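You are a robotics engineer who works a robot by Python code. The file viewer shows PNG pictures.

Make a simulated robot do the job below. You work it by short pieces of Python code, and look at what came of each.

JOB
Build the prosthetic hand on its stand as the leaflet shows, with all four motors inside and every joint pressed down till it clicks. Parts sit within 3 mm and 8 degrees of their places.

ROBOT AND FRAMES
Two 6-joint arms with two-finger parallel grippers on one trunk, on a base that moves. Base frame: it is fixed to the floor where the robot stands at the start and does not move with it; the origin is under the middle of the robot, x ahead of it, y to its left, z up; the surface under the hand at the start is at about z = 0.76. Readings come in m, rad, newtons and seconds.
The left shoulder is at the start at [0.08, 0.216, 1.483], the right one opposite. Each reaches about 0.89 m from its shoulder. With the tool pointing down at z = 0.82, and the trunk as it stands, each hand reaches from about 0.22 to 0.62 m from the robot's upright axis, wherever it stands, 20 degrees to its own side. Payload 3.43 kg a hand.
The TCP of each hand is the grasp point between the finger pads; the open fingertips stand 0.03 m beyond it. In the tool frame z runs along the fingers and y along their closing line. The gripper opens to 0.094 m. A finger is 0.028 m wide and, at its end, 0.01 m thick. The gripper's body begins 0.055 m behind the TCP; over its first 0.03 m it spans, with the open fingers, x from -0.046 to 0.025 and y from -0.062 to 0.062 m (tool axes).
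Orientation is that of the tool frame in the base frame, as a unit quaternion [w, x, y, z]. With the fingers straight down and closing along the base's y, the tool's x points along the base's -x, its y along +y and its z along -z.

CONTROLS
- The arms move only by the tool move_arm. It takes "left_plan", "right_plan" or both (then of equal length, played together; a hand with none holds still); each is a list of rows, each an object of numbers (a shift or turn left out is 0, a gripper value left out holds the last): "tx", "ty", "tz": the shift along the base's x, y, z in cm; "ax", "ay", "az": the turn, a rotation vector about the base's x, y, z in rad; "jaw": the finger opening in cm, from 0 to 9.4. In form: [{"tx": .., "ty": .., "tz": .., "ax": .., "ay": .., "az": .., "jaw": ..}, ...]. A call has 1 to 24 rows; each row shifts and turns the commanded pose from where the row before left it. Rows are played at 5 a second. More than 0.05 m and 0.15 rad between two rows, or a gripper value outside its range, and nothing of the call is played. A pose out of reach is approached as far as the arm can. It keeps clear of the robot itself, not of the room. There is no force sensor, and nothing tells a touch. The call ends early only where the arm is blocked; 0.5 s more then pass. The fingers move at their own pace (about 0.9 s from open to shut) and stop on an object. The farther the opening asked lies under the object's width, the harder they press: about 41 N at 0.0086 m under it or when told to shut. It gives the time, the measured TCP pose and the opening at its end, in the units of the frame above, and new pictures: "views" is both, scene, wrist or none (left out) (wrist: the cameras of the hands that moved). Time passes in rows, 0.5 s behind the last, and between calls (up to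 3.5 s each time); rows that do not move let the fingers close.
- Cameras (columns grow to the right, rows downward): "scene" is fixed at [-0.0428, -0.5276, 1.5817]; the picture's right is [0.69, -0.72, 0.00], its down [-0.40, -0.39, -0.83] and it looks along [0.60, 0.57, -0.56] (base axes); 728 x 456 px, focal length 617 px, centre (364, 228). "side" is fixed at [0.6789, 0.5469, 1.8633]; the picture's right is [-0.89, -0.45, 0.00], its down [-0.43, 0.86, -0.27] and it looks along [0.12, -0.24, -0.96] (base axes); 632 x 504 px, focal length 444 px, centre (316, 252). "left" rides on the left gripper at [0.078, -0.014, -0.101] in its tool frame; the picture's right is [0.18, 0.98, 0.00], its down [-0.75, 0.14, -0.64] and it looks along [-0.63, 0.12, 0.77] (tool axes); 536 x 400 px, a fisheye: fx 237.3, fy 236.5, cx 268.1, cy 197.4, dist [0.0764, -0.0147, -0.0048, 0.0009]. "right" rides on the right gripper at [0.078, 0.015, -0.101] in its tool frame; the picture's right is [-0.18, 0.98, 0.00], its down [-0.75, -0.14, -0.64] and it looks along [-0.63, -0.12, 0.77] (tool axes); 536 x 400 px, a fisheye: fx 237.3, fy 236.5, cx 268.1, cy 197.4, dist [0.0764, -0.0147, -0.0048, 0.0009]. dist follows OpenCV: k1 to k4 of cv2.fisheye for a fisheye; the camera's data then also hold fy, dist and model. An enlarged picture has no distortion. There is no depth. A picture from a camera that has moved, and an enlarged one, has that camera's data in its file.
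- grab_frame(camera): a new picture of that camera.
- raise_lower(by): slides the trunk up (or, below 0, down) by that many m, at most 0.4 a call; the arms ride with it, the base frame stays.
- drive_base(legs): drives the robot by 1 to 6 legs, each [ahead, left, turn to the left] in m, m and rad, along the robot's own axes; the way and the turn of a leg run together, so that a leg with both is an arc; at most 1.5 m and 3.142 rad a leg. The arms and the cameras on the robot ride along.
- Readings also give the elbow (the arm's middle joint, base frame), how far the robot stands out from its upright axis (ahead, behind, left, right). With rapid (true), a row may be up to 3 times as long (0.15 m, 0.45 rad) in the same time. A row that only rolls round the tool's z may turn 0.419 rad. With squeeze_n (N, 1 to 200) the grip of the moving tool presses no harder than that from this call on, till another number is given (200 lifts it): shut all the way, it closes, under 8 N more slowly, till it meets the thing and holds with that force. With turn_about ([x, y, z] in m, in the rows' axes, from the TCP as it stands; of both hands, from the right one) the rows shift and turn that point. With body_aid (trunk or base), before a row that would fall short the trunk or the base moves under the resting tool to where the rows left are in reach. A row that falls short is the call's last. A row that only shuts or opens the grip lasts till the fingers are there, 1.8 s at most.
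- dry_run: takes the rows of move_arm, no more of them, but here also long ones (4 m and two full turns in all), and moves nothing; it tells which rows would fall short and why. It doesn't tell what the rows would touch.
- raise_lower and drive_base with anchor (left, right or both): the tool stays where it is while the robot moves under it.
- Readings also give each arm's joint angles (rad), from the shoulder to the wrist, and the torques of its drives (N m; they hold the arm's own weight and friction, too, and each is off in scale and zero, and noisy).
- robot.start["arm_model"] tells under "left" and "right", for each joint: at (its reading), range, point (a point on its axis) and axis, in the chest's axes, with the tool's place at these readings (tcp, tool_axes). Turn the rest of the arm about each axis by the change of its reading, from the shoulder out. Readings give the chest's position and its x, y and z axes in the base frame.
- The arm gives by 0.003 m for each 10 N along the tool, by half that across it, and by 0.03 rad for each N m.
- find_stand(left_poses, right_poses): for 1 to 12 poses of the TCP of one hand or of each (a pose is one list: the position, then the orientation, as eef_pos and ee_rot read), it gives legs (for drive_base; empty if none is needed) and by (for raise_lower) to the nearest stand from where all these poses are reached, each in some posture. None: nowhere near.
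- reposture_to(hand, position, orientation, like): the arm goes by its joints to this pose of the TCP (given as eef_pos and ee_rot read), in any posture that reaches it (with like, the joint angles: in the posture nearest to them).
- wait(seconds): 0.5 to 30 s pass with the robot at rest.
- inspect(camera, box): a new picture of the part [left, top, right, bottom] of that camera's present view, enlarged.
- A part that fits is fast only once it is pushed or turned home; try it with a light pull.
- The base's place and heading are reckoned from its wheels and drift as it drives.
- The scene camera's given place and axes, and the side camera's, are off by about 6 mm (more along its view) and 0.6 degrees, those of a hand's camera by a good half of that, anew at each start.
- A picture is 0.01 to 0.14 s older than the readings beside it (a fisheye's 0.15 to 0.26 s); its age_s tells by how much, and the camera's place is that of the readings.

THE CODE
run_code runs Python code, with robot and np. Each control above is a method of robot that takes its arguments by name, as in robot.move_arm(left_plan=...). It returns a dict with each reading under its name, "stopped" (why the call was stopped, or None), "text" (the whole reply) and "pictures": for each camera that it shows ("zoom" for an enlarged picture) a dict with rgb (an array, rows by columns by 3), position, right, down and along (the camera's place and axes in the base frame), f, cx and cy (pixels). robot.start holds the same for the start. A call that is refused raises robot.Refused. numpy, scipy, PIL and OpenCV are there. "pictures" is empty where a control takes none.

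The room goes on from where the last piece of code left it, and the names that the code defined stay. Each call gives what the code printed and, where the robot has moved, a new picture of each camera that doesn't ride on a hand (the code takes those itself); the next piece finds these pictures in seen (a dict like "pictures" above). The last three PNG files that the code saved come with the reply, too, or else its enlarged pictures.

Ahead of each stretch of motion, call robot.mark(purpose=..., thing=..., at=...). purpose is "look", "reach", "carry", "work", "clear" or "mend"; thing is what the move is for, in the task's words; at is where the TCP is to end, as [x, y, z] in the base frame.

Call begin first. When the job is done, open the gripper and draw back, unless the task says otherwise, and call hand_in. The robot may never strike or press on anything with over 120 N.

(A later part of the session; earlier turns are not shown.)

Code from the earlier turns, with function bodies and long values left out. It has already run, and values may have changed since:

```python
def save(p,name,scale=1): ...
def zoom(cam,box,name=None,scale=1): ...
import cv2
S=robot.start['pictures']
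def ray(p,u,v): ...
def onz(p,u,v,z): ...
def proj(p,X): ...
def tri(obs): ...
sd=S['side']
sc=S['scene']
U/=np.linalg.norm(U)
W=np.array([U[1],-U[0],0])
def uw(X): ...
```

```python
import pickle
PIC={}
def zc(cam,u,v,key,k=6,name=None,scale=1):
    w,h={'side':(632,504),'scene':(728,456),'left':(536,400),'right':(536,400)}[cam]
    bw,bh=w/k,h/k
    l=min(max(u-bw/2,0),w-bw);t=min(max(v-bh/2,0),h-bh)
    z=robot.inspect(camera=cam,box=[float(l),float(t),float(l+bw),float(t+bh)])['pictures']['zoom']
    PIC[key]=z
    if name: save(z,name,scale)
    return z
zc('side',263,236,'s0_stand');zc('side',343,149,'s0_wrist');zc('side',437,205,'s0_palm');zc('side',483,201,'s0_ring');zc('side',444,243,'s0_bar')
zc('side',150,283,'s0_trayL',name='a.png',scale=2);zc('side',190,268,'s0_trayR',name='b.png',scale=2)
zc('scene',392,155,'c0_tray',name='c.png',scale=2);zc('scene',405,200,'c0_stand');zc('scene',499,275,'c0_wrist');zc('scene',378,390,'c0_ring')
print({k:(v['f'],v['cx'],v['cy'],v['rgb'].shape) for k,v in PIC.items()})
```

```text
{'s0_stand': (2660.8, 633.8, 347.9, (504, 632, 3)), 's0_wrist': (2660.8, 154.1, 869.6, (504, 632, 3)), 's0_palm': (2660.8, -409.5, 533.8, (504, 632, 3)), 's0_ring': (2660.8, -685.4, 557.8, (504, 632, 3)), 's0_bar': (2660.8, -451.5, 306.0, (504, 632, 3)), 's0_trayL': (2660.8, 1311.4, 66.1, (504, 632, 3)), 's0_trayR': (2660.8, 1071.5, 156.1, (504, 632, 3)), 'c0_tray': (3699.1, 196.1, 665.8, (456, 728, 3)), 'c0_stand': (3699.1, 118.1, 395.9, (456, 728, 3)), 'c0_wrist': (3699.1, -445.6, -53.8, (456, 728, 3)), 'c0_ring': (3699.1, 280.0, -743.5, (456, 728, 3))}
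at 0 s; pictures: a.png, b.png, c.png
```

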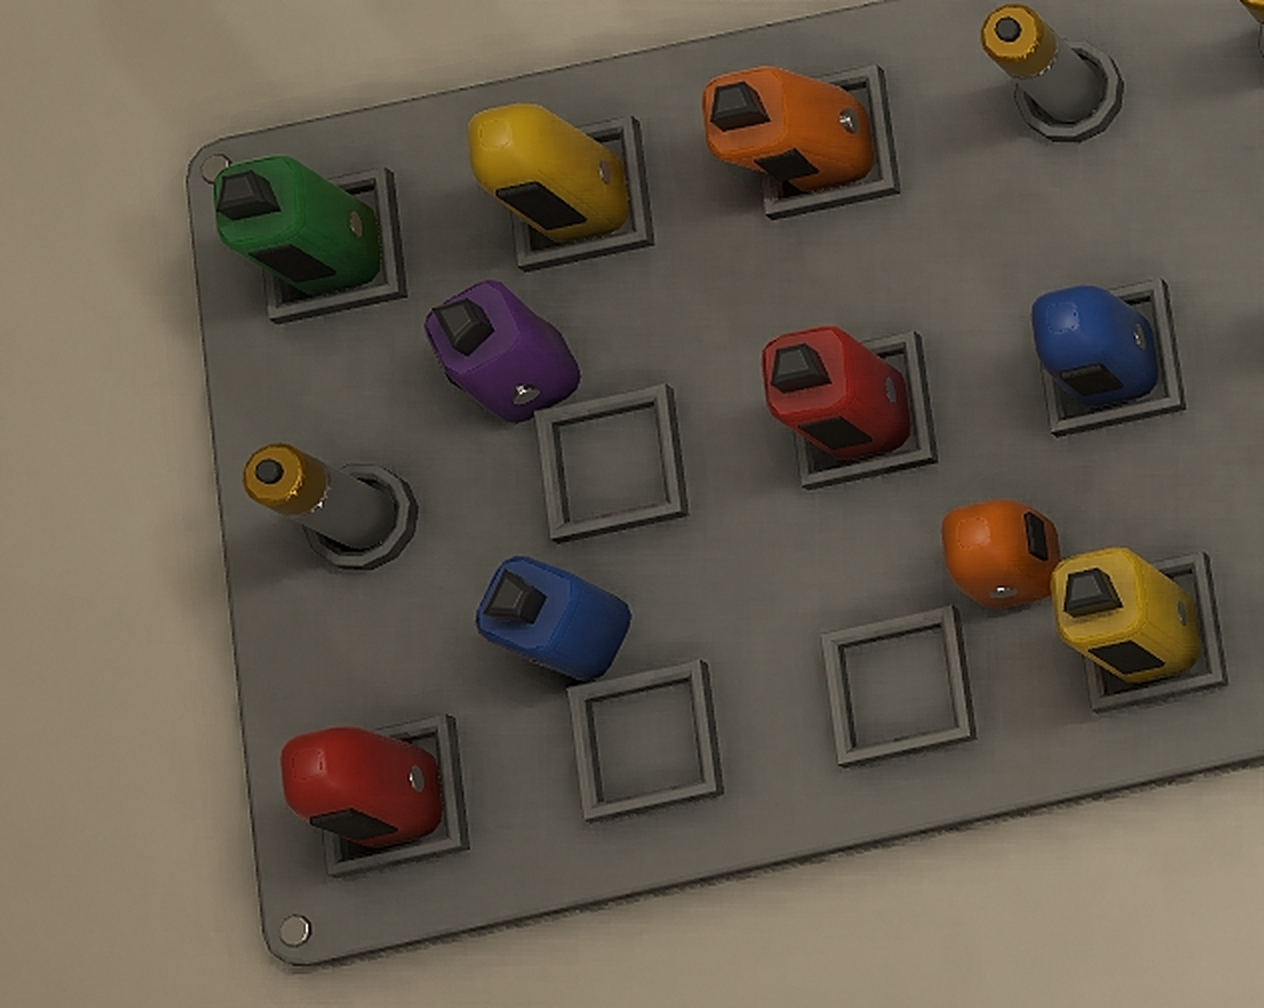

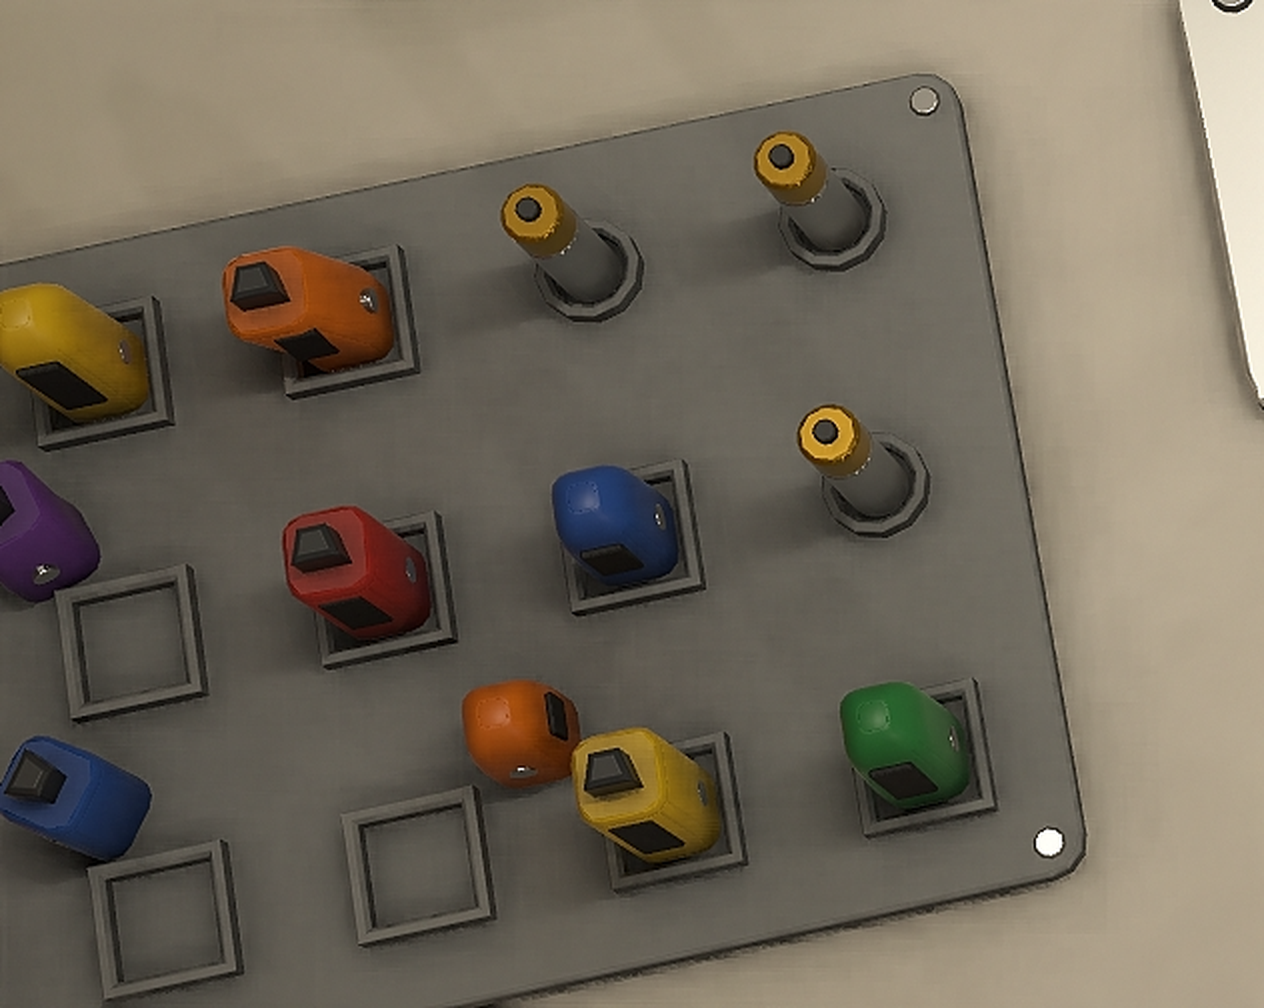

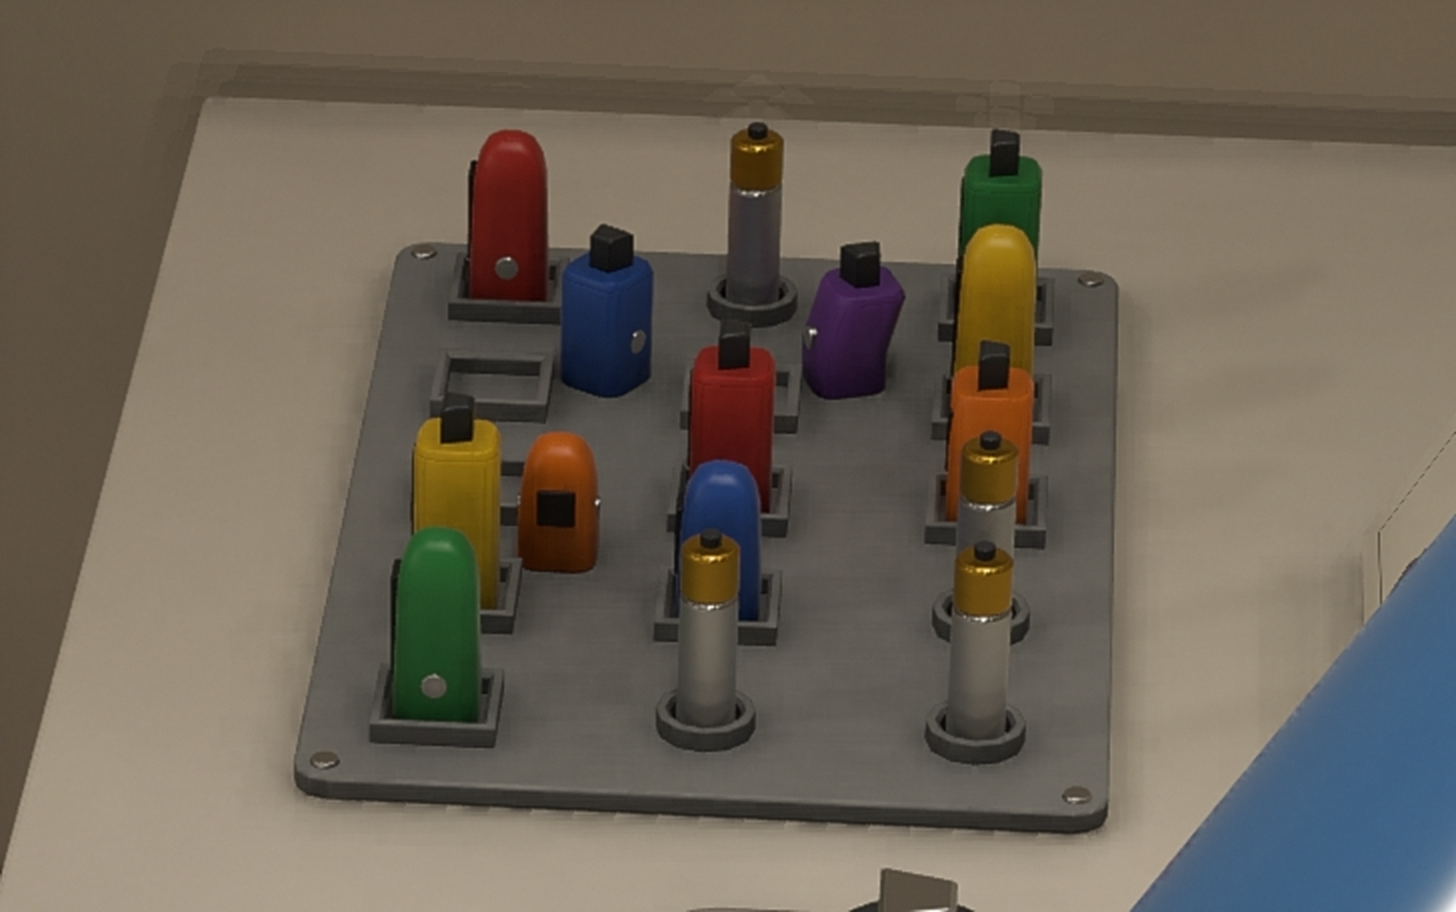

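```python
from scipy.spatial.transform import Rotation as Rot
from scipy.optimize import least_squares
RT=np.stack([W,U,[0,0,1.]],1)  # T-frame -> base frame
def toT(X): return np.array(X)@RT
def toB(X): return np.array(X)@RT.T
L,R_,C=PIC['s0_trayL'],PIC['s0_trayR'],PIC['c0_tray']
def t2(*obs):
    X,e=tri([(p,u/2,v/2) for p,u,v in obs]); return toT(X),e
for n,o in dict(
 scrFL=[(L,295,930),(C,423,251)],scrBL=[(L,216,168),(C,1091,278)],scrBR=[(R_,924,100),(C,1076,794)],scrFR=[(R_,1049,842),(C,324,759)],
 m1=[(R_,825,431),(C,711,536)],m2=[(R_,781,156),(C,985,547)],m3=[(R_,527,208),(C,990,438)],m4=[(L,269,470),(C,758,128)],
 gP=[(L,240,190),(C,1005,134)],rP=[(L,796,363),(C,735,325)],yP=[(L,1088,588),(C,457,399)],bP=[(L,510,594),(C,611,232)],oP=[(L,733,102),(C,994,346)],pu=[(L,457,322),(C,861,247)],
 rT=[(L,312,760),(C,511,135)],yT=[(L,495,132),(C,1000,230)],bT=[(L,1063,315),(C,724,466)],gT=[(R_,872,715),(C,440,533)],oT=[(L,971,533),(C,559,438)]).items():
    print(n,*t2(*o))
AM=robot.start['arm_model']
JI=[0,1,3,4,5,6]
def fk(side,q,full=False):
    m=AM[side];Rm=np.eye(3);t=np.zeros(3);pts=[]
    for j in range(7):
        p=np.array(m['point'][j]);a=np.array(m['axis'][j])
        pts.append(Rm@p+t)
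        if j==2: continue
        Rj=Rot.from_rotvec(a/np.linalg.norm(a)*(q[j]-m['at'][j])).as_matrix()
        t=Rm@(p-Rj@p)+t;Rm=Rm@Rj
    P=Rm@np.array(m['tcp'])+t;Q=Rm@np.array(m['tool_axes']).T
    return (P,Q,pts) if full else (P,Q)
def ik(side,P,Q,q0=None):
    m=AM[side];q0=np.array(m['at'] if q0 is None else q0,float);rg=np.array(m['range'])[JI]
    def f(x):
        q=np.zeros(7);q[JI]=x;p,r=fk(side,q)
        return np.r_[p-P,0.3*Rot.from_matrix(r@Q.T).as_rotvec()]
    s=least_squares(f,np.clip(q0[JI],rg[:,0]+1e-3,rg[:,1]-1e-3),bounds=(rg[:,0],rg[:,1]))
    q=np.zeros(7);q[JI]=s.x
    return q,np.linalg.norm(s.fun)
def Rtool(yaw,tilt=0):
    # yaw: direction (deg) of tool x in the horizontal; tilt: body leans toward tool +x
    R0=np.array([[1,0,0],[0,-1,0],[0,0,-1.]])
    return Rot.from_euler('z',yaw,degrees=True).as_matrix()@Rot.from_euler('y',tilt,degrees=True).as_matrix()@R0
print(Rtool(180),Rtool(90,30))
```

```text
scrFL [0.2471 1.3085 0.7752] [array([ -7.5, -16.1]), array([-13.8,   4.5])]
scrBL [0.4135 1.3105 0.7726] [array([ -7.3, -15.5]), array([-13.4,   5.8])]
scrBR [0.4128 1.0542 0.7725] [array([ -4.9, -11.1]), array([-11. ,   4.3])]
scrFR [0.2467 1.0532 0.7748] [array([ -5.5, -11.9]), array([-11.9,   3.4])]
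m1 [0.3299 1.0767 0.8208] [array([ -5.8, -12.9]), array([-12.3,   4.4])]
m2 [0.3899 1.077  0.8202] [array([ -5.6, -12.8]), array([-12.2,   4.8])]
m3 [0.3901 1.1297 0.82  ] [array([ -5.9, -13.2]), array([-12.1,   4.9])]
m4 [0.3304 1.2864 0.8212] [array([ -7.7, -16.5]), array([-13.9,   5.5])]
gP [0.39   1.2867 0.8214] [array([ -7.8, -16.8]), array([-14.2,   6.1])]
rP [0.3297 1.1807 0.8205] [array([ -7. , -15.4]), array([-13.8,   5.2])]
yP [0.2696 1.1279 0.826 ] [array([ -6.7, -14.5]), array([-13.4,   4.3])]
bP [0.2972 1.245  0.8122] [array([ -7.4, -16.1]), array([-14.,   5.])]
oP [0.3896 1.1888 0.8133] [array([ -6.9, -15.2]), array([-13.6,   5.6])]
pu [0.3571 1.2513 0.8074] [array([ -7.2, -15.5]), array([-13.5,   5.4])]
rT [0.2705 1.2847 0.8182] [array([ -7.6, -16.2]), array([-13.7,   4.8])]
yT [0.3904 1.2345 0.8211] [array([ -6.7, -14.6]), array([-12.7,   5.4])]
bT [0.3303 1.1288 0.8111] [array([ -6.2, -13.7]), array([-12.7,   4.6])]
gT [0.2702 1.0764 0.8194] [array([ -6. , -13.2]), array([-12.5,   3.9])]
oT [0.2914 1.1551 0.8033] [array([ -6.3, -13.8]), array([-12.7,   4.3])]
[[-1.  0.  0.]
 [ 0.  1.  0.]
 [ 0.  0. -1.]] [[ 0.     1.    -0.   ]
 [ 0.866 -0.    -0.5  ]
 [-0.5    0.    -0.866]]
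at 0 s; pictures: none, as the robot has not moved
```

```python
def check(bx,by,hd,cz,poses):
    Rb=Rot.from_euler('z',hd,degrees=True).as_matrix()
    for n,side,P,Q in poses:
        q,e=ik(side,Rb.T@(np.array(P)-[bx,by,cz]),Rb.T@Q)
        _,_,pts=fk(side,q,True)
        print(f"{n:10s}{side:6s} e={e*1000:5.1f}",np.round(q[JI],2),'elbow',np.round(Rb@pts[3]+[bx,by,cz],2))
ph1=[('ring','right',[0.352,0.34,0.795],Rtool(180)),('ringUp','right',[0.352,0.34,0.88],Rtool(180)),('stand','right',[0.381,0.925,0.82],Rtool(180)),('stand90','right',[0.381,0.925,0.82],Rtool(270)),
('wrist','right',[0.575,0.67,0.80],Rtool(200)),('wristUp','right',[0.575,0.67,0.86],Rtool(200)),('palm','right',[0.36,0.46,0.83],Rtool(235)),('palmSt','right',[0.381,0.925,0.93],Rtool(270)),
('bar','right',[0.262,0.476,0.80],Rtool(300)),('barSt','right',[0.381,0.925,0.96],Rtool(270))]
ph2=[('trayFL','left',[0.27,1.285,0.82],Rtool(90)),('trayBL','left',[0.39,1.285,0.82],Rtool(90)),('trayFR','left',[0.27,1.076,0.82],Rtool(90)),('trayBR','left',[0.39,1.076,0.82],Rtool(90)),
('trayUp','left',[0.27,1.076,1.02],Rtool(90)),('motor','left',[0.381,0.89,0.91],Rtool(90)),('tipUp','left',[0.381,0.89,1.07],Rtool(90)),('tipUp2','left',[0.381,0.96,1.07],Rtool(90)),('thumb','left',[0.381,1.0,0.90],Rtool(90,35)),('thumbUp','left',[0.381,1.02,0.99],Rtool(90,35)),
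('oP','left',[0.39,1.2,0.82],Rtool(90,35)),('pu','left',[0.37,1.25,0.81],Rtool(25,35)),('oT','left',[0.27,1.155,0.81],Rtool(180,35))]
check(-0.08,0.88,0,1.36,ph1);print();check(-0.08,0.88,0,1.48,ph1);print();check(-0.08,0.88,0,1.48,ph2)
```

```text
ring      right  e=  0.0 [ 0.74  0.36  1.23 -0.   -1.58 -0.74] elbow [0.12 0.56 1.03]
ringUp    right  e=  0.0 [ 0.74  0.36  1.48 -0.   -1.85 -0.74] elbow [0.12 0.55 1.03]
stand     right  e=  0.0 [-0.6   0.3   1.39  0.   -1.69  0.6 ] elbow [0.12 0.74 1.02]
stand90   right  e=  0.0 [-0.6   0.3   1.39  0.   -1.69 -0.97] elbow [0.12 0.74 1.02]
wrist     right  e=  0.0 [-0.01  0.77  0.52 -0.   -1.29 -0.34] elbow [0.28 0.67 1.13]
wristUp   right  e=  0.0 [-0.01  0.68  0.88 -0.   -1.57 -0.34] elbow [0.26 0.67 1.1 ]
palm      right  e=  0.0 [ 0.52  0.16  1.6  -0.   -1.77 -1.48] elbow [0.08 0.62 1.01]
palmSt    right  e=  1.5 [-0.6   0.35  1.66  0.   -2.01 -0.97] elbow [0.13 0.75 1.03]
bar       right  e=  0.0 [ 0.62 -0.09  1.81 -0.   -1.72 -2.72] elbow [0.   0.66 1.  ]
barSt     right  e= 22.8 [-0.6   0.36  1.7   0.   -2.01 -0.97] elbow [0.13 0.76 1.03]

ring      right  e=  0.0 [ 0.74  0.56  0.48 -0.   -1.04 -0.74] elbow [0.16 0.51 1.19]
ringUp    right  e=  0.0 [ 0.74  0.38  1.09 -0.   -1.46 -0.74] elbow [0.12 0.55 1.16]
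stand     right  e=  0.0 [-0.6   0.39  0.87  0.   -1.25  0.6 ] elbow [0.14 0.76 1.16]
stand90   right  e=  0.0 [-0.6   0.39  0.87  0.   -1.25 -0.97] elbow [0.14 0.76 1.16]
wrist     right  e= 55.6 [-0.01  0.76  0.22 -0.   -0.9  -0.34] elbow [0.28 0.67 1.24]
wristUp   right  e= 22.5 [-0.01  0.84  0.22 -0.   -1.02 -0.34] elbow [0.29 0.67 1.27]
palm      right  e=  0.0 [ 0.52  0.2   1.17 -0.   -1.38 -1.48] elbow [0.1  0.61 1.13]
palmSt    right  e=  0.0 [-0.6   0.3   1.36  0.   -1.66 -0.97] elbow [0.12 0.74 1.14]
bar       right  e=  0.0 [ 0.62 -0.04  1.37 -0.   -1.33 -2.72] elbow [0.02 0.65 1.12]
barSt     right  e=  0.0 [-0.6   0.3   1.45  0.   -1.75 -0.97] elbow [0.12 0.74 1.15]

trayFL    left   e=  0.0 [ 0.61 -0.04  1.43 -0.   -1.4  -2.18] elbow [0.02 1.11 1.12]
trayBL    left   e=  0.0 [ 0.45  0.28  1.03 -0.   -1.31 -2.02] elbow [0.12 1.16 1.14]
trayFR    left   e=  0.0 [-0.07 -0.2   1.59  0.   -1.39 -1.5 ] elbow [-0.04  1.1   1.12]
trayBR    left   e=  0.0 [-0.05  0.14  1.22  0.   -1.36 -1.52] elbow [0.09 1.09 1.13]
trayUp    left   e=  4.8 [-0.07 -0.19  2.21  0.   -2.01 -1.5 ] elbow [-0.03  1.1   1.12]
motor     left   e=  0.0 [-0.49  0.22  1.41  0.   -1.63 -1.08] elbow [0.1  1.04 1.13]
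tipUp     left   e= 24.7 [-0.49  0.27  1.79  0.   -2.01 -1.08] elbow [0.12 1.03 1.14]
tipUp2    left   e= 31.5 [-0.34  0.18  1.9   0.   -2.01 -1.23] elbow [0.09 1.06 1.13]
thumb     left   e=  0.0 [ 0.06  0.08  1.43  0.61 -1.56 -1.65] elbow [0.07 1.1  1.12]
thumbUp   left   e=  0.0 [ 0.11  0.08  1.72  0.63 -1.82 -1.53] elbow [0.07 1.1  1.12]
oP        left   e=  0.0 [ 0.52  0.42  0.67  0.53 -1.45 -2.25] elbow [0.16 1.19 1.17]
pu        left   e= 43.0 [ 0.37  0.69  0.22  0.01 -1.47 -3.  ] elbow [0.24 1.19 1.23]
oT        left   e=  0.0 [ 0.37 -0.42  1.6   0.36 -0.63 -0.61] elbow [-0.11  1.05  1.13]
at 0 s; pictures: none, as the robot has not moved
```

```python
def st(r):
    global LAST
    LAST=r
    print('t',r['t'],'stopped',r['stopped'],'base',r['robot x, y, heading'],'chest',r['chest position'])
    for s in ['left','right']:
        P,Q=pose(s,r); 
        yaw=np.degrees(np.arctan2(Q[1,1],Q[0,1]))+90
        print(' ',s,P,'yaw %.2f'%(yaw%360),'z-axis',Q[:,2],'open',r[s+'_opening'])
def pose(s,r=None):
    r=r or LAST
    w,x,y,z=r[s+'_ee_rot']
    return toT(r[s+'_eef_pos']),RT.T@Rot.from_quat([x,y,z,w]).as_matrix()
st(robot.start)
goal=toB([-0.09,0.88,0])[:2]-[0.0037,0]
th=np.arctan2(W[1],W[0])+0.001
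Vm=np.array([[np.sin(th),-(1-np.cos(th))],[1-np.cos(th),np.sin(th)]])/th
v=np.linalg.solve(Vm,goal);print(v,th)
robot.mark(purpose="reach",thing="ring",at=toB([0.352,0.34,0.795]).tolist())
r=robot.drive_base(legs=[[float(v[0]),float(v[1]),float(th)]]);st(r);print(r['text'])
print(toT([*r['robot x, y, heading'][:2],0]))
```

```text
t 0.0 stopped None base [0.0037, -0.0001, -0.001] chest [-0.0001, -0.0005, 1.481]
  left [0.0905 0.6321 1.0389] yaw 230.90 z-axis [-0.0028 -0.0003 -1.    ] open 0.0939
  right [0.5247 0.3445 1.0763] yaw 230.90 z-axis [ 0.0016 -0.0013 -1.    ] open 0.0939
[0.3038 0.8595] -0.887353142421628
t 5.0 stopped None base [0.6238, 0.6177, -0.87] chest [0.6211, 0.6192, 1.4816]
  left [0.452  1.2117 1.0378] yaw 181.20 z-axis [ 0.  0. -1.] open 0.0939
  right [0.5128 0.6954 1.0762] yaw 181.10 z-axis [ 0.  0. -1.] open 0.0939
t: 5.0
left_eef_pos: [1.2254, 0.4135, 1.0378]
left_ee_rot: [0.0, 0.42, 0.907, 0.0]
left_opening: 0.0939
left_joint angles: [0.236, 0.387, 0.0, 1.557, 0.0, -1.944, -0.236]
left_joint torques: [-0.56, 18.19, -1.65, 8.42, -0.14, 0.08, -0.16]
left_elbow: [0.977, 0.5991, 1.161]
right_eef_pos: [0.8631, 0.0406, 1.0762]
right_ee_rot: [0.0, 0.421, 0.907, 0.0]
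right_opening: 0.0939
right_joint angles: [-0.051, 0.524, 0.0, 1.461, 0.0, -1.986, 0.051]
right_joint torques: [-0.32, 15.73, -0.82, 6.08, 0.3, -0.2, -0.07]
right_elbow: [0.6554, 0.2645, 1.1857]
trunk travel left (down, up): [-0.814, 0.026]
robot x, y, heading: [0.6238, 0.6177, -0.87]
stands out: [0.644, 0.407, 0.389, 0.372]
chest position: [0.6211, 0.6192, 1.4816]
chest axes: [[0.6465, -0.7629, 0.0002], [0.7629, 0.6465, 0.001], [-0.0009, -0.0005, 1.0]]
cut short: leg 1
[-0.0859  0.8737  0.    ]
at 5 s; pictures: scene, side
```

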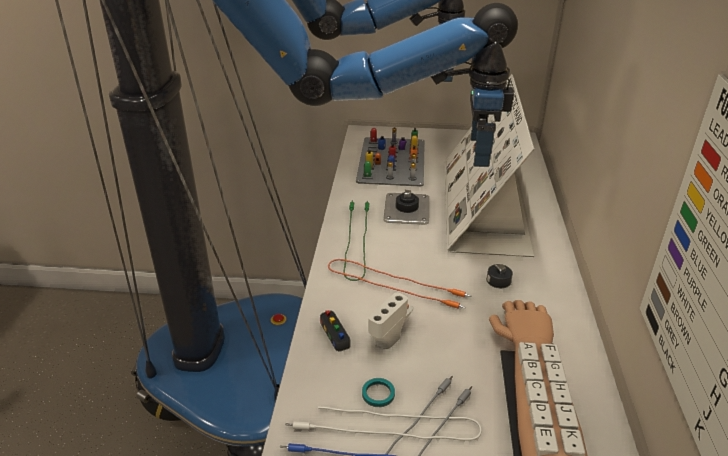

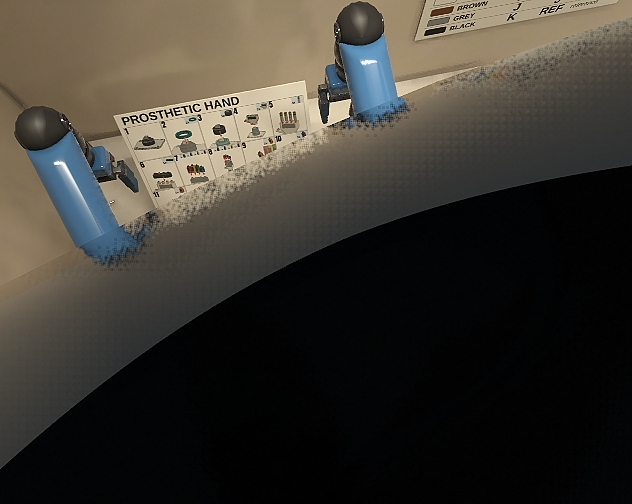

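```python
zoom("scene",[100,200,400,456],'a.png',1.5)
for c in ['left','right']:
    p=robot.grab_frame(camera=c)['pictures'][c]; save(p,c+'.png',2); PIC['f1_'+c]=p
print({k:v for k,v in r.items() if k not in('pictures','text')}.keys())
```

```text
dict_keys(['stopped', 't', 'left_eef_pos', 'left_ee_rot', 'left_opening', 'left_joint angles', 'left_joint torques', 'left_elbow', 'right_eef_pos', 'right_ee_rot', 'right_opening', 'right_joint angles', 'right_joint torques', 'right_elbow', 'trunk travel left (down, up)', 'robot x, y, heading', 'stands out', 'chest position', 'chest axes', 'cut short'])
at 5 s; pictures: a.png, left.png, right.png
```

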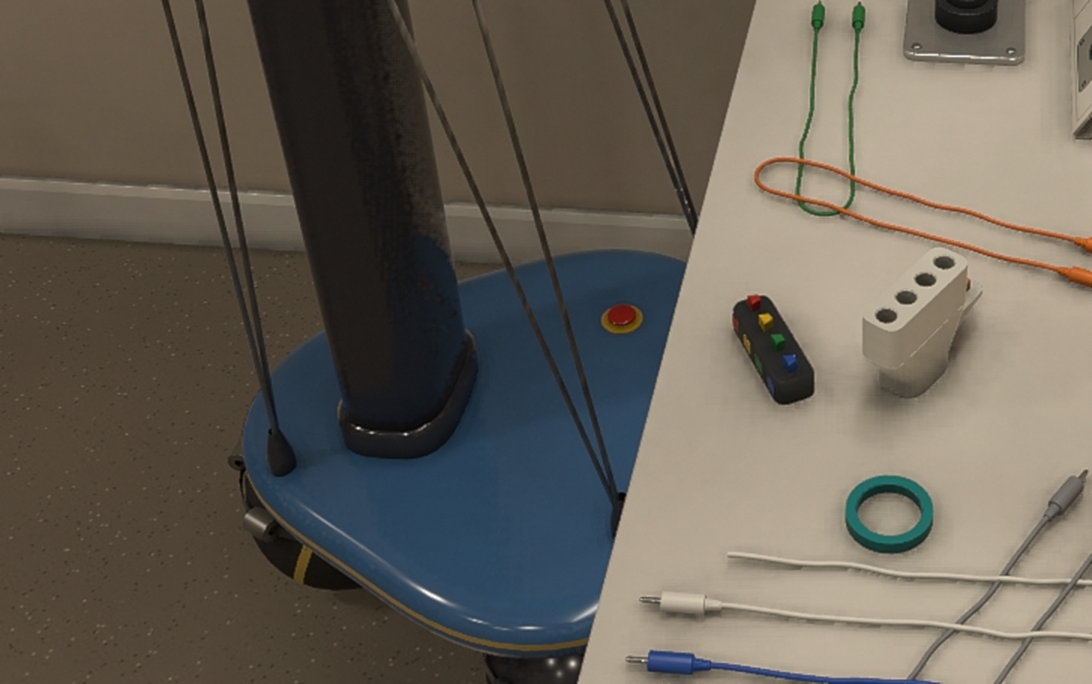

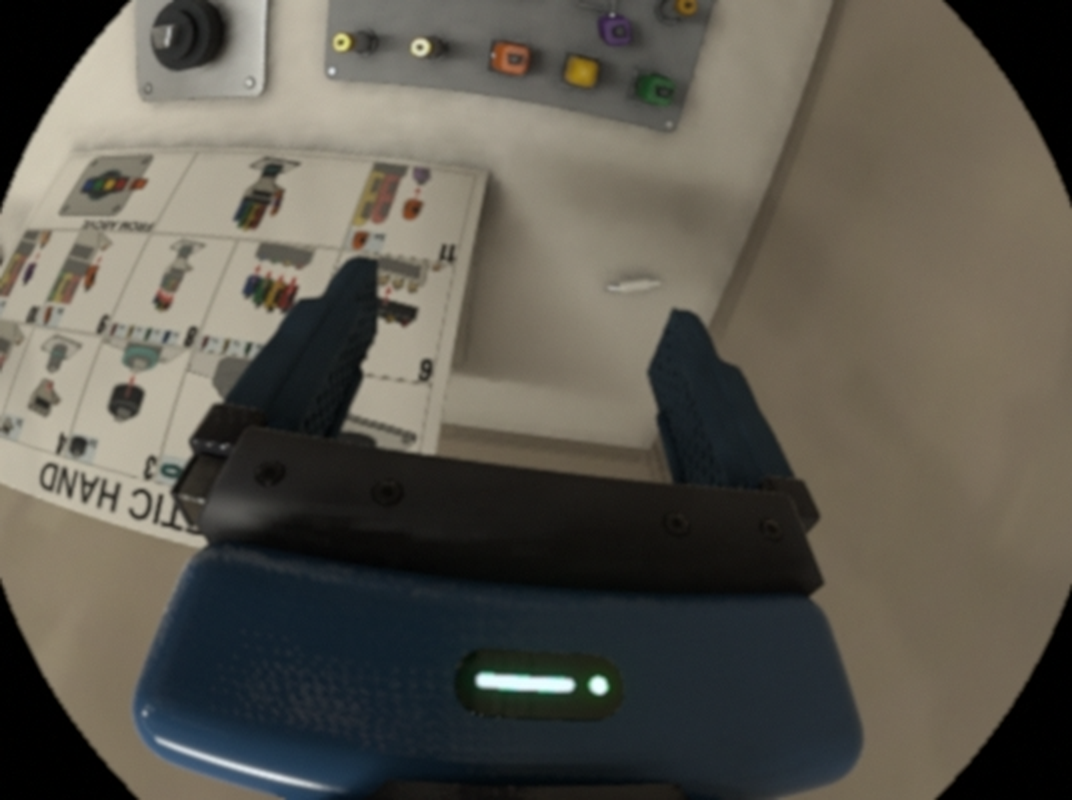

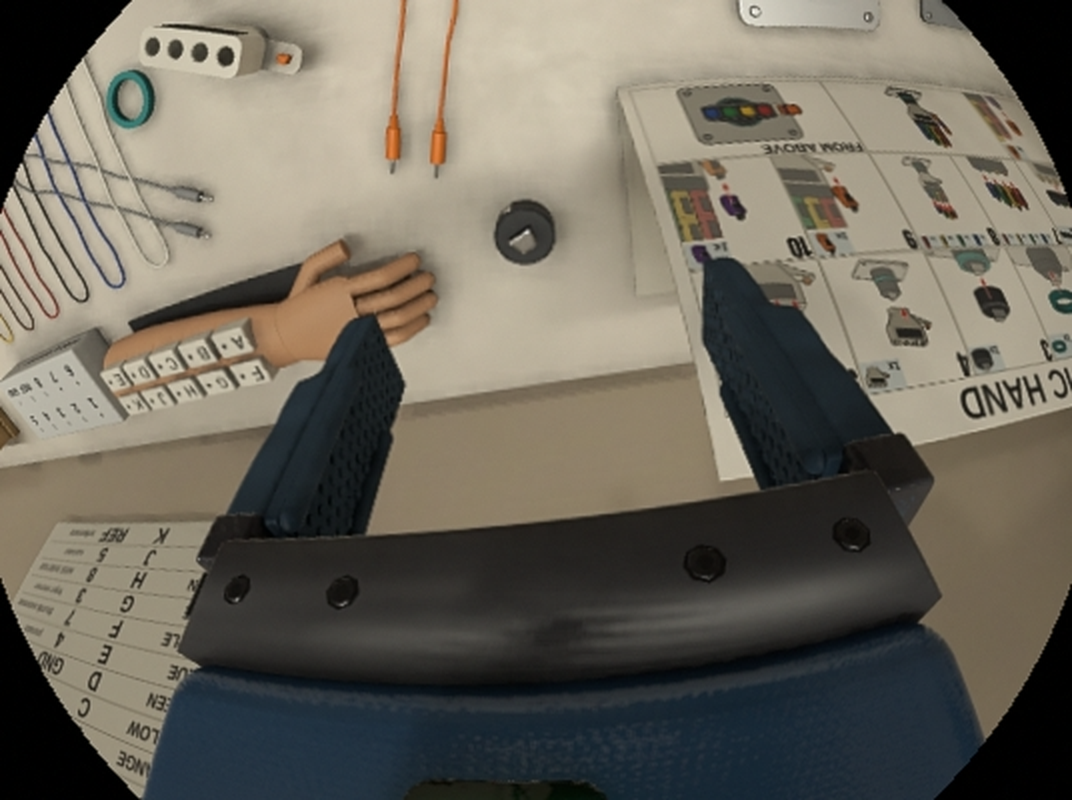

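```python
print(r['cut short'])
a=zc('scene',392,155,'c1_tray');b=zc('scene',405,200,'c1_stand');c=zc('scene',378,390,'c1_ring');zc('scene',499,275,'c1_wrist');zc('scene',365,322,'c1_palm')
for k in['tray','ring','wrist']:
    A=cv2.cvtColor(PIC['c0_'+k]['rgb'],cv2.COLOR_RGB2GRAY).astype(np.float32);B=cv2.cvtColor(PIC['c1_'+k]['rgb'],cv2.COLOR_RGB2GRAY).astype(np.float32)
    print(k,cv2.phaseCorrelate(A,B))
print(PIC['c1_tray']['position'],PIC['c0_tray']['position'])
zc('right',262,116,'r1_wrist',name='a.png',scale=2)
zc('left',98,25,'l1_stand',name='b.png',scale=2)
save(PIC['c1_palm'],'c.png',2)
```

```text
leg 1
tray ((0.41038314474280924, 0.054299346787843206), 0.7696610158144964)
ring ((0.4118432121109663, 0.023807977252033652), 0.9399154638666294)
wrist ((0.2967525496253529, 0.0012216018080266622), 0.48407420815536295)
[-0.0428 -0.5277  1.5817] [-0.0428 -0.5276  1.5817]
at 5 s; pictures: a.png, b.png, c.png
```

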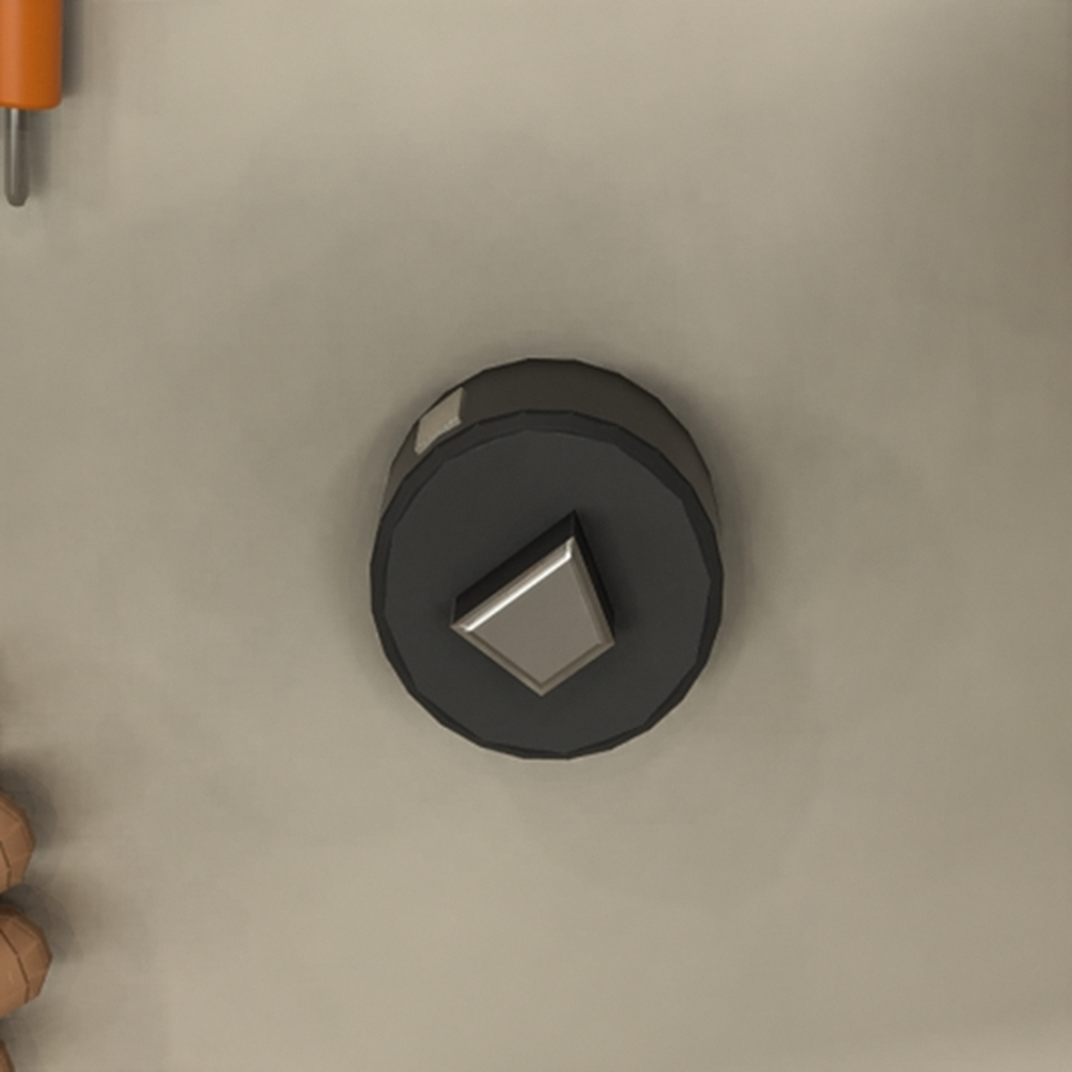

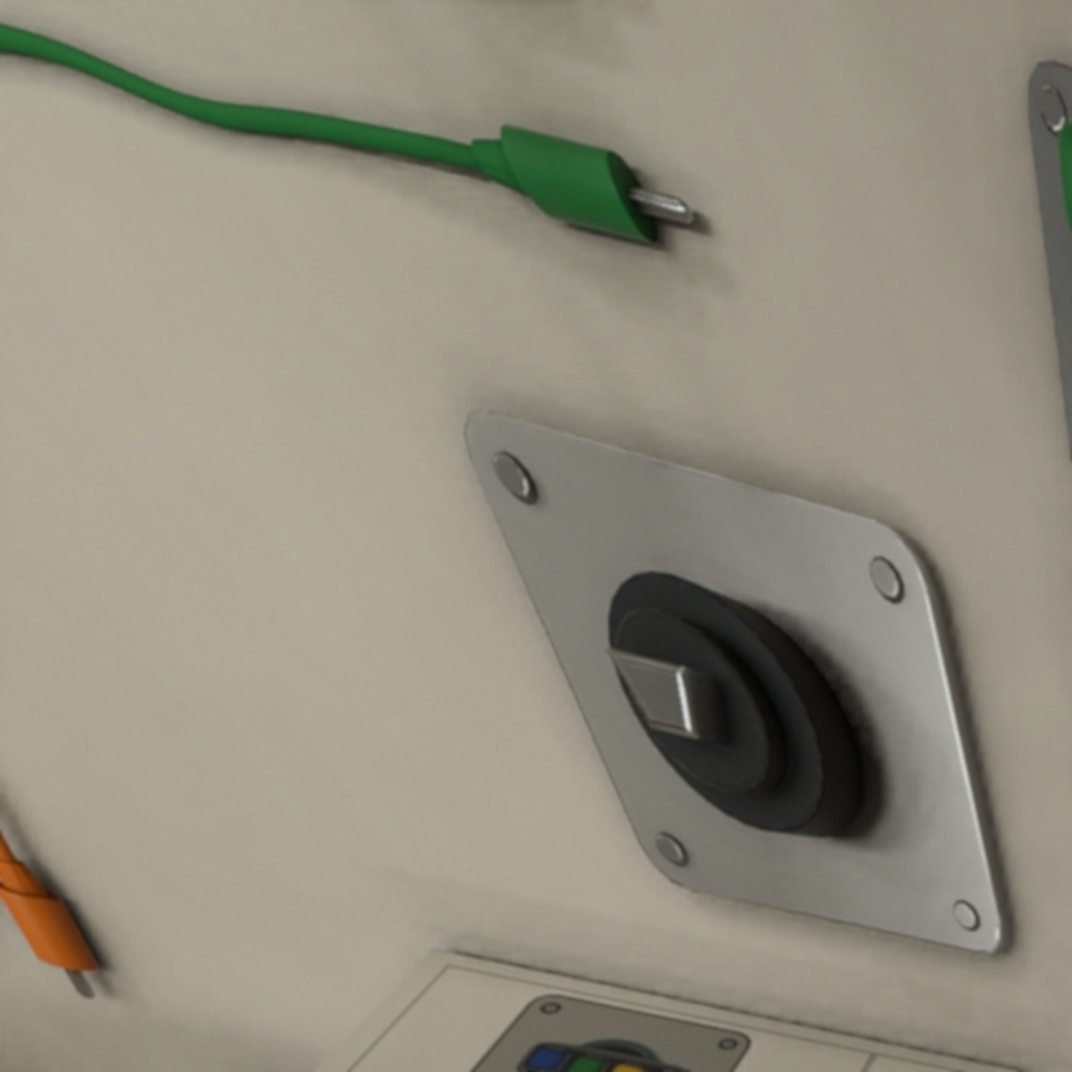

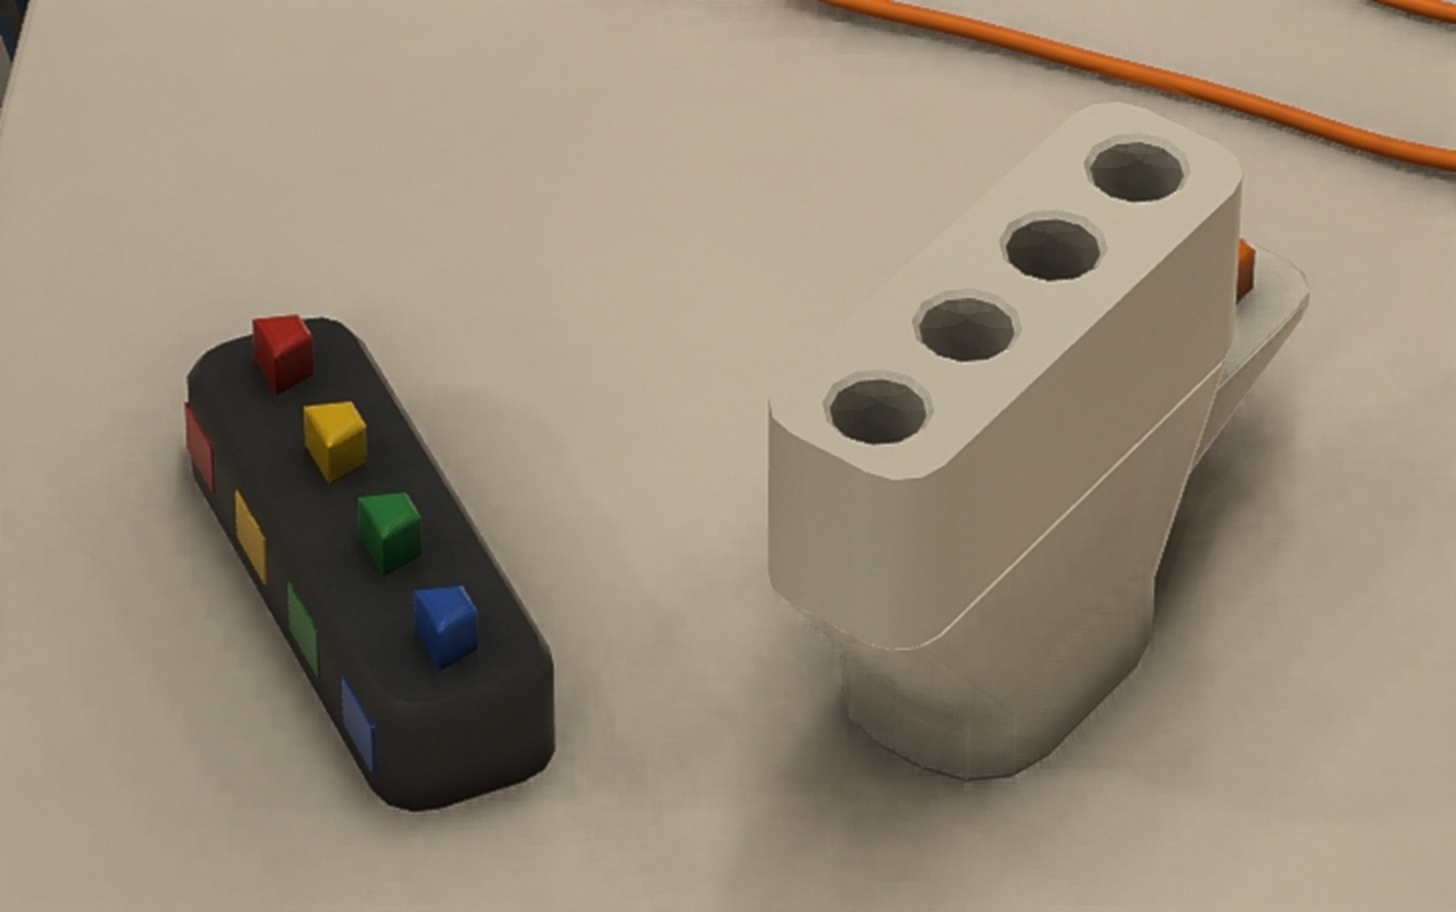

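```python
print('leaflet top', toT(tri([(sd,305,81),(sc,533,147)])[0]), toT(tri([(sd,113,116),(sc,512,75)])[0]))
z=PIC['r1_wrist'];print({k:v for k,v in z.items() if k!='rgb'});print({k:v for k,v in PIC['f1_right'].items() if k!='rgb'})
z=PIC['l1_stand'];print({k:v for k,v in z.items() if k!='rgb'});print({k:v for k,v in PIC['f1_left'].items() if k!='rgb'})
def camT(p):
    Rm=np.stack([p['right'],p['down'],p['along']],1); u,_,vt=np.linalg.svd(Rm)
    return toT(p['position']),RT.T@(u@vt)
HN={}
for s in['left','right']:
    out=[]
    for rr,p in[(r,PIC['f1_'+s])]:
        P,Q=pose(s,rr);c,Rc=camT(p);print(s,Q.T@(c-P));print(Q.T@Rc)
        HN[s]=(Q.T@(c-P),Q.T@Rc)
print(r['left_ee_rot'],type(r['left_ee_rot']))
```

```text
leaflet top [0.624  0.763  1.0304] [0.6317 1.1853 1.0244]
{'position': array([0.8237, 0.1088, 1.1771]), 'right': array([0.8694, 0.4941, 0.0019]), 'down': array([ 0.3778, -0.6672,  0.642 ]), 'along': array([ 0.3185, -0.5574, -0.7668]), 'f': 1319.5, 'cx': 305.3, 'cy': 749.1, 'age_s': 0.239}
{'position': array([0.8237, 0.1088, 1.1771]), 'right': array([0.8694, 0.4941, 0.0019]), 'down': array([ 0.3778, -0.6672,  0.642 ]), 'along': array([ 0.3185, -0.5574, -0.7668]), 'f': 237.3, 'cx': 268.1, 'cy': 197.4, 'fy': 236.5, 'dist': array([ 0.0764, -0.0147, -0.0048,  0.0009]), 'model': 'fisheye', 'age_s': 0.239}
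{'position': array([1.1634, 0.4655, 1.1384]), 'right': array([ 0.6325,  0.7746, -0.0008]), 'down': array([ 0.5942, -0.4845,  0.642 ]), 'along': array([ 0.497 , -0.4066, -0.7667]), 'f': 353.6, 'cx': 758.0, 'cy': 758.0, 'age_s': 0.195}
{'position': array([1.1634, 0.4655, 1.1384]), 'right': array([ 0.6325,  0.7746, -0.0008]), 'down': array([ 0.5942, -0.4845,  0.642 ]), 'along': array([ 0.497 , -0.4066, -0.7667]), 'f': 237.3, 'cx': 268.1, 'cy': 197.4, 'fy': 236.5, 'dist': array([ 0.0764, -0.0147, -0.0048,  0.0009]), 'model': 'fisheye', 'age_s': 0.195}
left [ 0.0798 -0.0136 -0.1006]
[[ 0.1816 -0.7538 -0.6315]
 [ 0.9834  0.1397  0.116 ]
 [ 0.0008 -0.642   0.7667]]
right [ 0.0775  0.0139 -0.1009]
[[-0.1838 -0.7535 -0.6313]
 [ 0.983  -0.1421 -0.1165]
 [-0.0019 -0.642   0.7667]]
[0.0, 0.42, 0.907, 0.0] <class 'list'>
at 5 s; pictures: none, as the robot has not moved
```

```python
from scipy.spatial.transform import Slerp
from scipy.interpolate import CubicSpline
CMD={s:pose(s) for s in['left','right']}
for s in CMD: CMD[s]=(CMD[s][0],Rtool(181.1))
JAW={'left':9.4,'right':9.4}
def path(side,wps,n=None,vmax=0.042,wmax=0.135,blend=0.03,ease=True):
    # wps: list of (P,Q or None); returns list of poses (rounded corners, eased speed)
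    Ps=[np.array(CMD[side][0],float)];Qs=[CMD[side][1]]
    for P,Q in wps: Ps.append(np.array(P,float));Qs.append(Qs[-1] if Q is None else Q)
    rots=Rot.from_matrix(np.array(Qs))
    seg=[max(np.linalg.norm(Ps[i+1]-Ps[i])/vmax,(rots[i+1]*rots[i].inv()).magnitude()/wmax,1e-4) for i in range(len(wps))]
    s=np.r_[0,np.cumsum(seg)];tot=s[-1]
    N=600;ss=np.linspace(0,tot,N)
    PP=np.stack([np.interp(ss,s,np.array(Ps)[:,k]) for k in range(3)],1)
    h=int(min(blend/vmax,min(seg)*0.6)/tot*N) if len(wps)>1 else 0
    if h>0:
        ext=np.r_[2*PP[0]-PP[h:0:-1],PP,2*PP[-1]-PP[-2:-h-2:-1]]
        PP=np.stack([np.convolve(ext[:,k],np.ones(2*h+1)/(2*h+1),'valid') for k in range(3)],1)
    sl=Slerp(s,rots)
    n0=int(np.ceil(tot+(1.6 if ease else 0)))
    if n is None: n=n0
    w=np.ones(n)
    if ease and n>=4: w[0]=0.5;w[-1]=0.3;w[-2]=0.7
    f=np.cumsum(w)/w.sum()
    return [(np.array([np.interp(x*tot,ss,PP[:,k]) for k in range(3)]),sl(min(x*tot,tot)).as_matrix()) for x in f]
def rows(side,poses,jaw=None):
    out=[];P0,Q0=CMD[side]
    for i,(P,Q) in enumerate(poses):
        d=toB(P-P0)*100;a=toB(Rot.from_matrix(Q@Q0.T).as_rotvec())
        row=dict(tx=d[0],ty=d[1],tz=d[2],ax=a[0],ay=a[1],az=a[2])
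        if jaw is not None:
            j=jaw[min(i,len(jaw)-1)] if isinstance(jaw,(list,tuple)) else jaw
            if j is not None: row['jaw']=j
        out.append({k:round(float(v),5) for k,v in row.items()});P0,Q0=P,Q
    return out
LOG=[]
def go(left=None,right=None,jl=None,jr=None,dry=False,**kw):
    plans={};poses={'left':left,'right':right};j={'left':jl,'right':jr}
    n=max(len(p) for p in poses.values() if p)
    for s,p in poses.items():
        if p:
            p=list(p)+[p[-1]]*(n-len(p));poses[s]=p
            plans[s+'_plan']=rows(s,p,j[s])
    if dry:
        print(robot.dry_run(**plans)['text']);return
    r=robot.move_arm(**plans,**kw)
    for s,p in poses.items():
        if p: CMD[s]=p[-1]
    global LAST;LAST=r
    extra={k:v for k,v in r.items() if k not in robot.start and k!='pictures'}
    print('t',r['t'],'n',n,'stopped',r['stopped'],'chest z',r['chest position'][2],extra)
    for s,p in poses.items():
        if p: rep(s)
    LOG.append((dict(CMD),{k:v for k,v in r.items() if k!='pictures'}))
    return r
def rep(s):
    P,Q=pose(s);Pc,Qc=CMD[s]
    print(' ',s,'cmd',Pc,'meas-cmd mm',np.round((P-Pc)*1000,1),'rot mrad',np.round(Rot.from_matrix(Q@Qc.T).as_rotvec()*1000,1),'open',LAST[s+'_opening'],'tq',LAST[s+'_joint torques'])
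pr=path('right',[([0.352,0.34,1.0],Rtool(270))])
pl=path('left',[([0.36,1.13,1.06],Rtool(90,35))])
n=max(len(pr),len(pl));print(len(pr),len(pl))
pr=path('right',[([0.352,0.34,1.0],Rtool(270))],n=n);pl=path('left',[([0.36,1.13,1.06],Rtool(90,35))],n=n)
go(pl,pr,jl=9.4,jr=7.6,dry=True)
```

```text
14 15
left hand would fall short: row 10, 11, 12, 13, 14 (row 10: joint 5 at its end (1 is at the shoulder); short by 0.005 m and 0.052 rad; no clear posture reaches the last pose from here; it does with the base 0.0 m ahead and 0.1 to the left; it does with the tool turned by [0.0, -0.244, 0.105] rad about the base axes; with body_aid the robot looks for a place from which the rows are in reach)
at 5 s; pictures: scene, side
```

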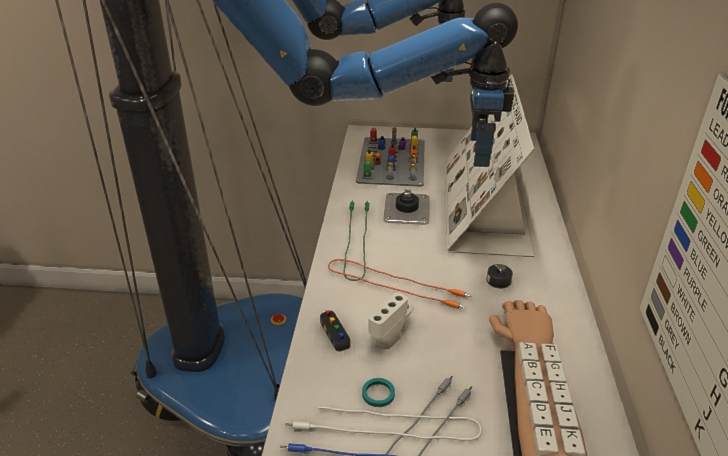

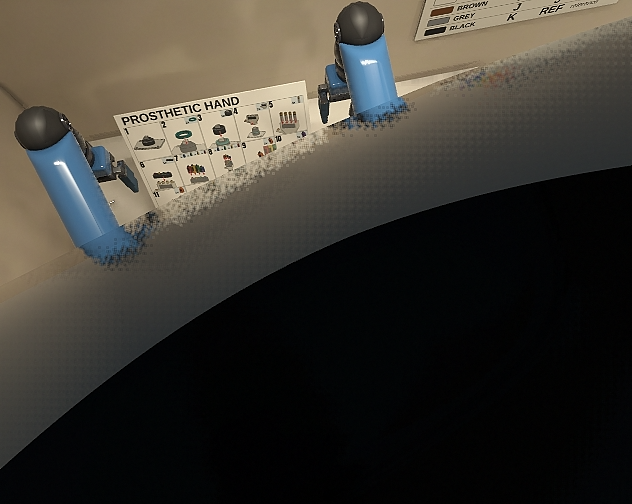

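```python
def chest():
    return toT(LAST['chest position']),RT.T@np.array(LAST['chest axes']).T
def ikT(side,P,Q,dz=0,q0=None):
    c,Rc=chest();q,e=ik(side,Rc.T@(np.array(P)-c-[0,0,dz]),Rc.T@Q,q0)
    return np.round(q[JI],2),round(e*1000,1)
print(chest())
for P,t in[([0.38,1.14,1.03],35),([0.38,1.14,1.02],35),([0.39,1.14,1.035],30)]: print(ikT('left',P,Rtool(90,t)))
for dz in(-0.12,-0.14,-0.16): print(dz,ikT('right',[0.575,0.67,0.80],Rtool(240),dz),ikT('right',[0.381,0.925,0.91],Rtool(270),dz))
pr=path('right',[([0.352,0.34,1.0],Rtool(270))],n=15);pl=path('left',[([0.38,1.14,1.025],Rtool(90,35))],n=15)
print(robot.dry_run(left_plan=rows('left',pl),right_plan=rows('right',pr))['text'])
```

```text
(array([-0.0888,  0.8725,  1.4816]), array([[ 0.9998, -0.0206, -0.0002],
       [ 0.0206,  0.9998, -0.001 ],
       [ 0.0002,  0.001 ,  1.    ]]))
(array([ 0.38,  0.21,  1.65,  0.64, -2.01, -1.73]), np.float64(12.2))
(array([ 0.38,  0.21,  1.63,  0.63, -2.01, -1.74]), np.float64(5.8))
(array([ 0.34,  0.22,  1.68,  0.55, -2.01, -1.71]), np.float64(11.8))
-0.12 (array([ 0.  ,  0.83,  0.41, -0.  , -1.24, -1.03]), np.float64(0.0)) (array([-0.58,  0.35,  1.59, -0.  , -1.94, -0.97]), np.float64(0.0))
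-0.14 (array([ 0.  ,  0.76,  0.62, -0.  , -1.37, -1.03]), np.float64(0.0)) (array([-0.58,  0.37,  1.63, -0.  , -2.  , -0.97]), np.float64(0.0))
-0.16 (array([ 0.  ,  0.72,  0.74, -0.  , -1.47, -1.03]), np.float64(0.0)) (array([-0.58,  0.37,  1.66, -0.  , -2.01, -0.97]), np.float64(12.3))
left hand would fall short: row 14 (row 14: joint 5 at its end (1 is at the shoulder); short by 0.005 m and 0.087 rad; no clear posture reaches the last pose from here; it does with the base 0.0 m ahead and 0.1 to the left; it does with the tool turned by [0.0, -0.244, 0.105] rad about the base axes; with body_aid the robot looks for a place from which the rows are in reach)
at 5 s; pictures: scene, side
```

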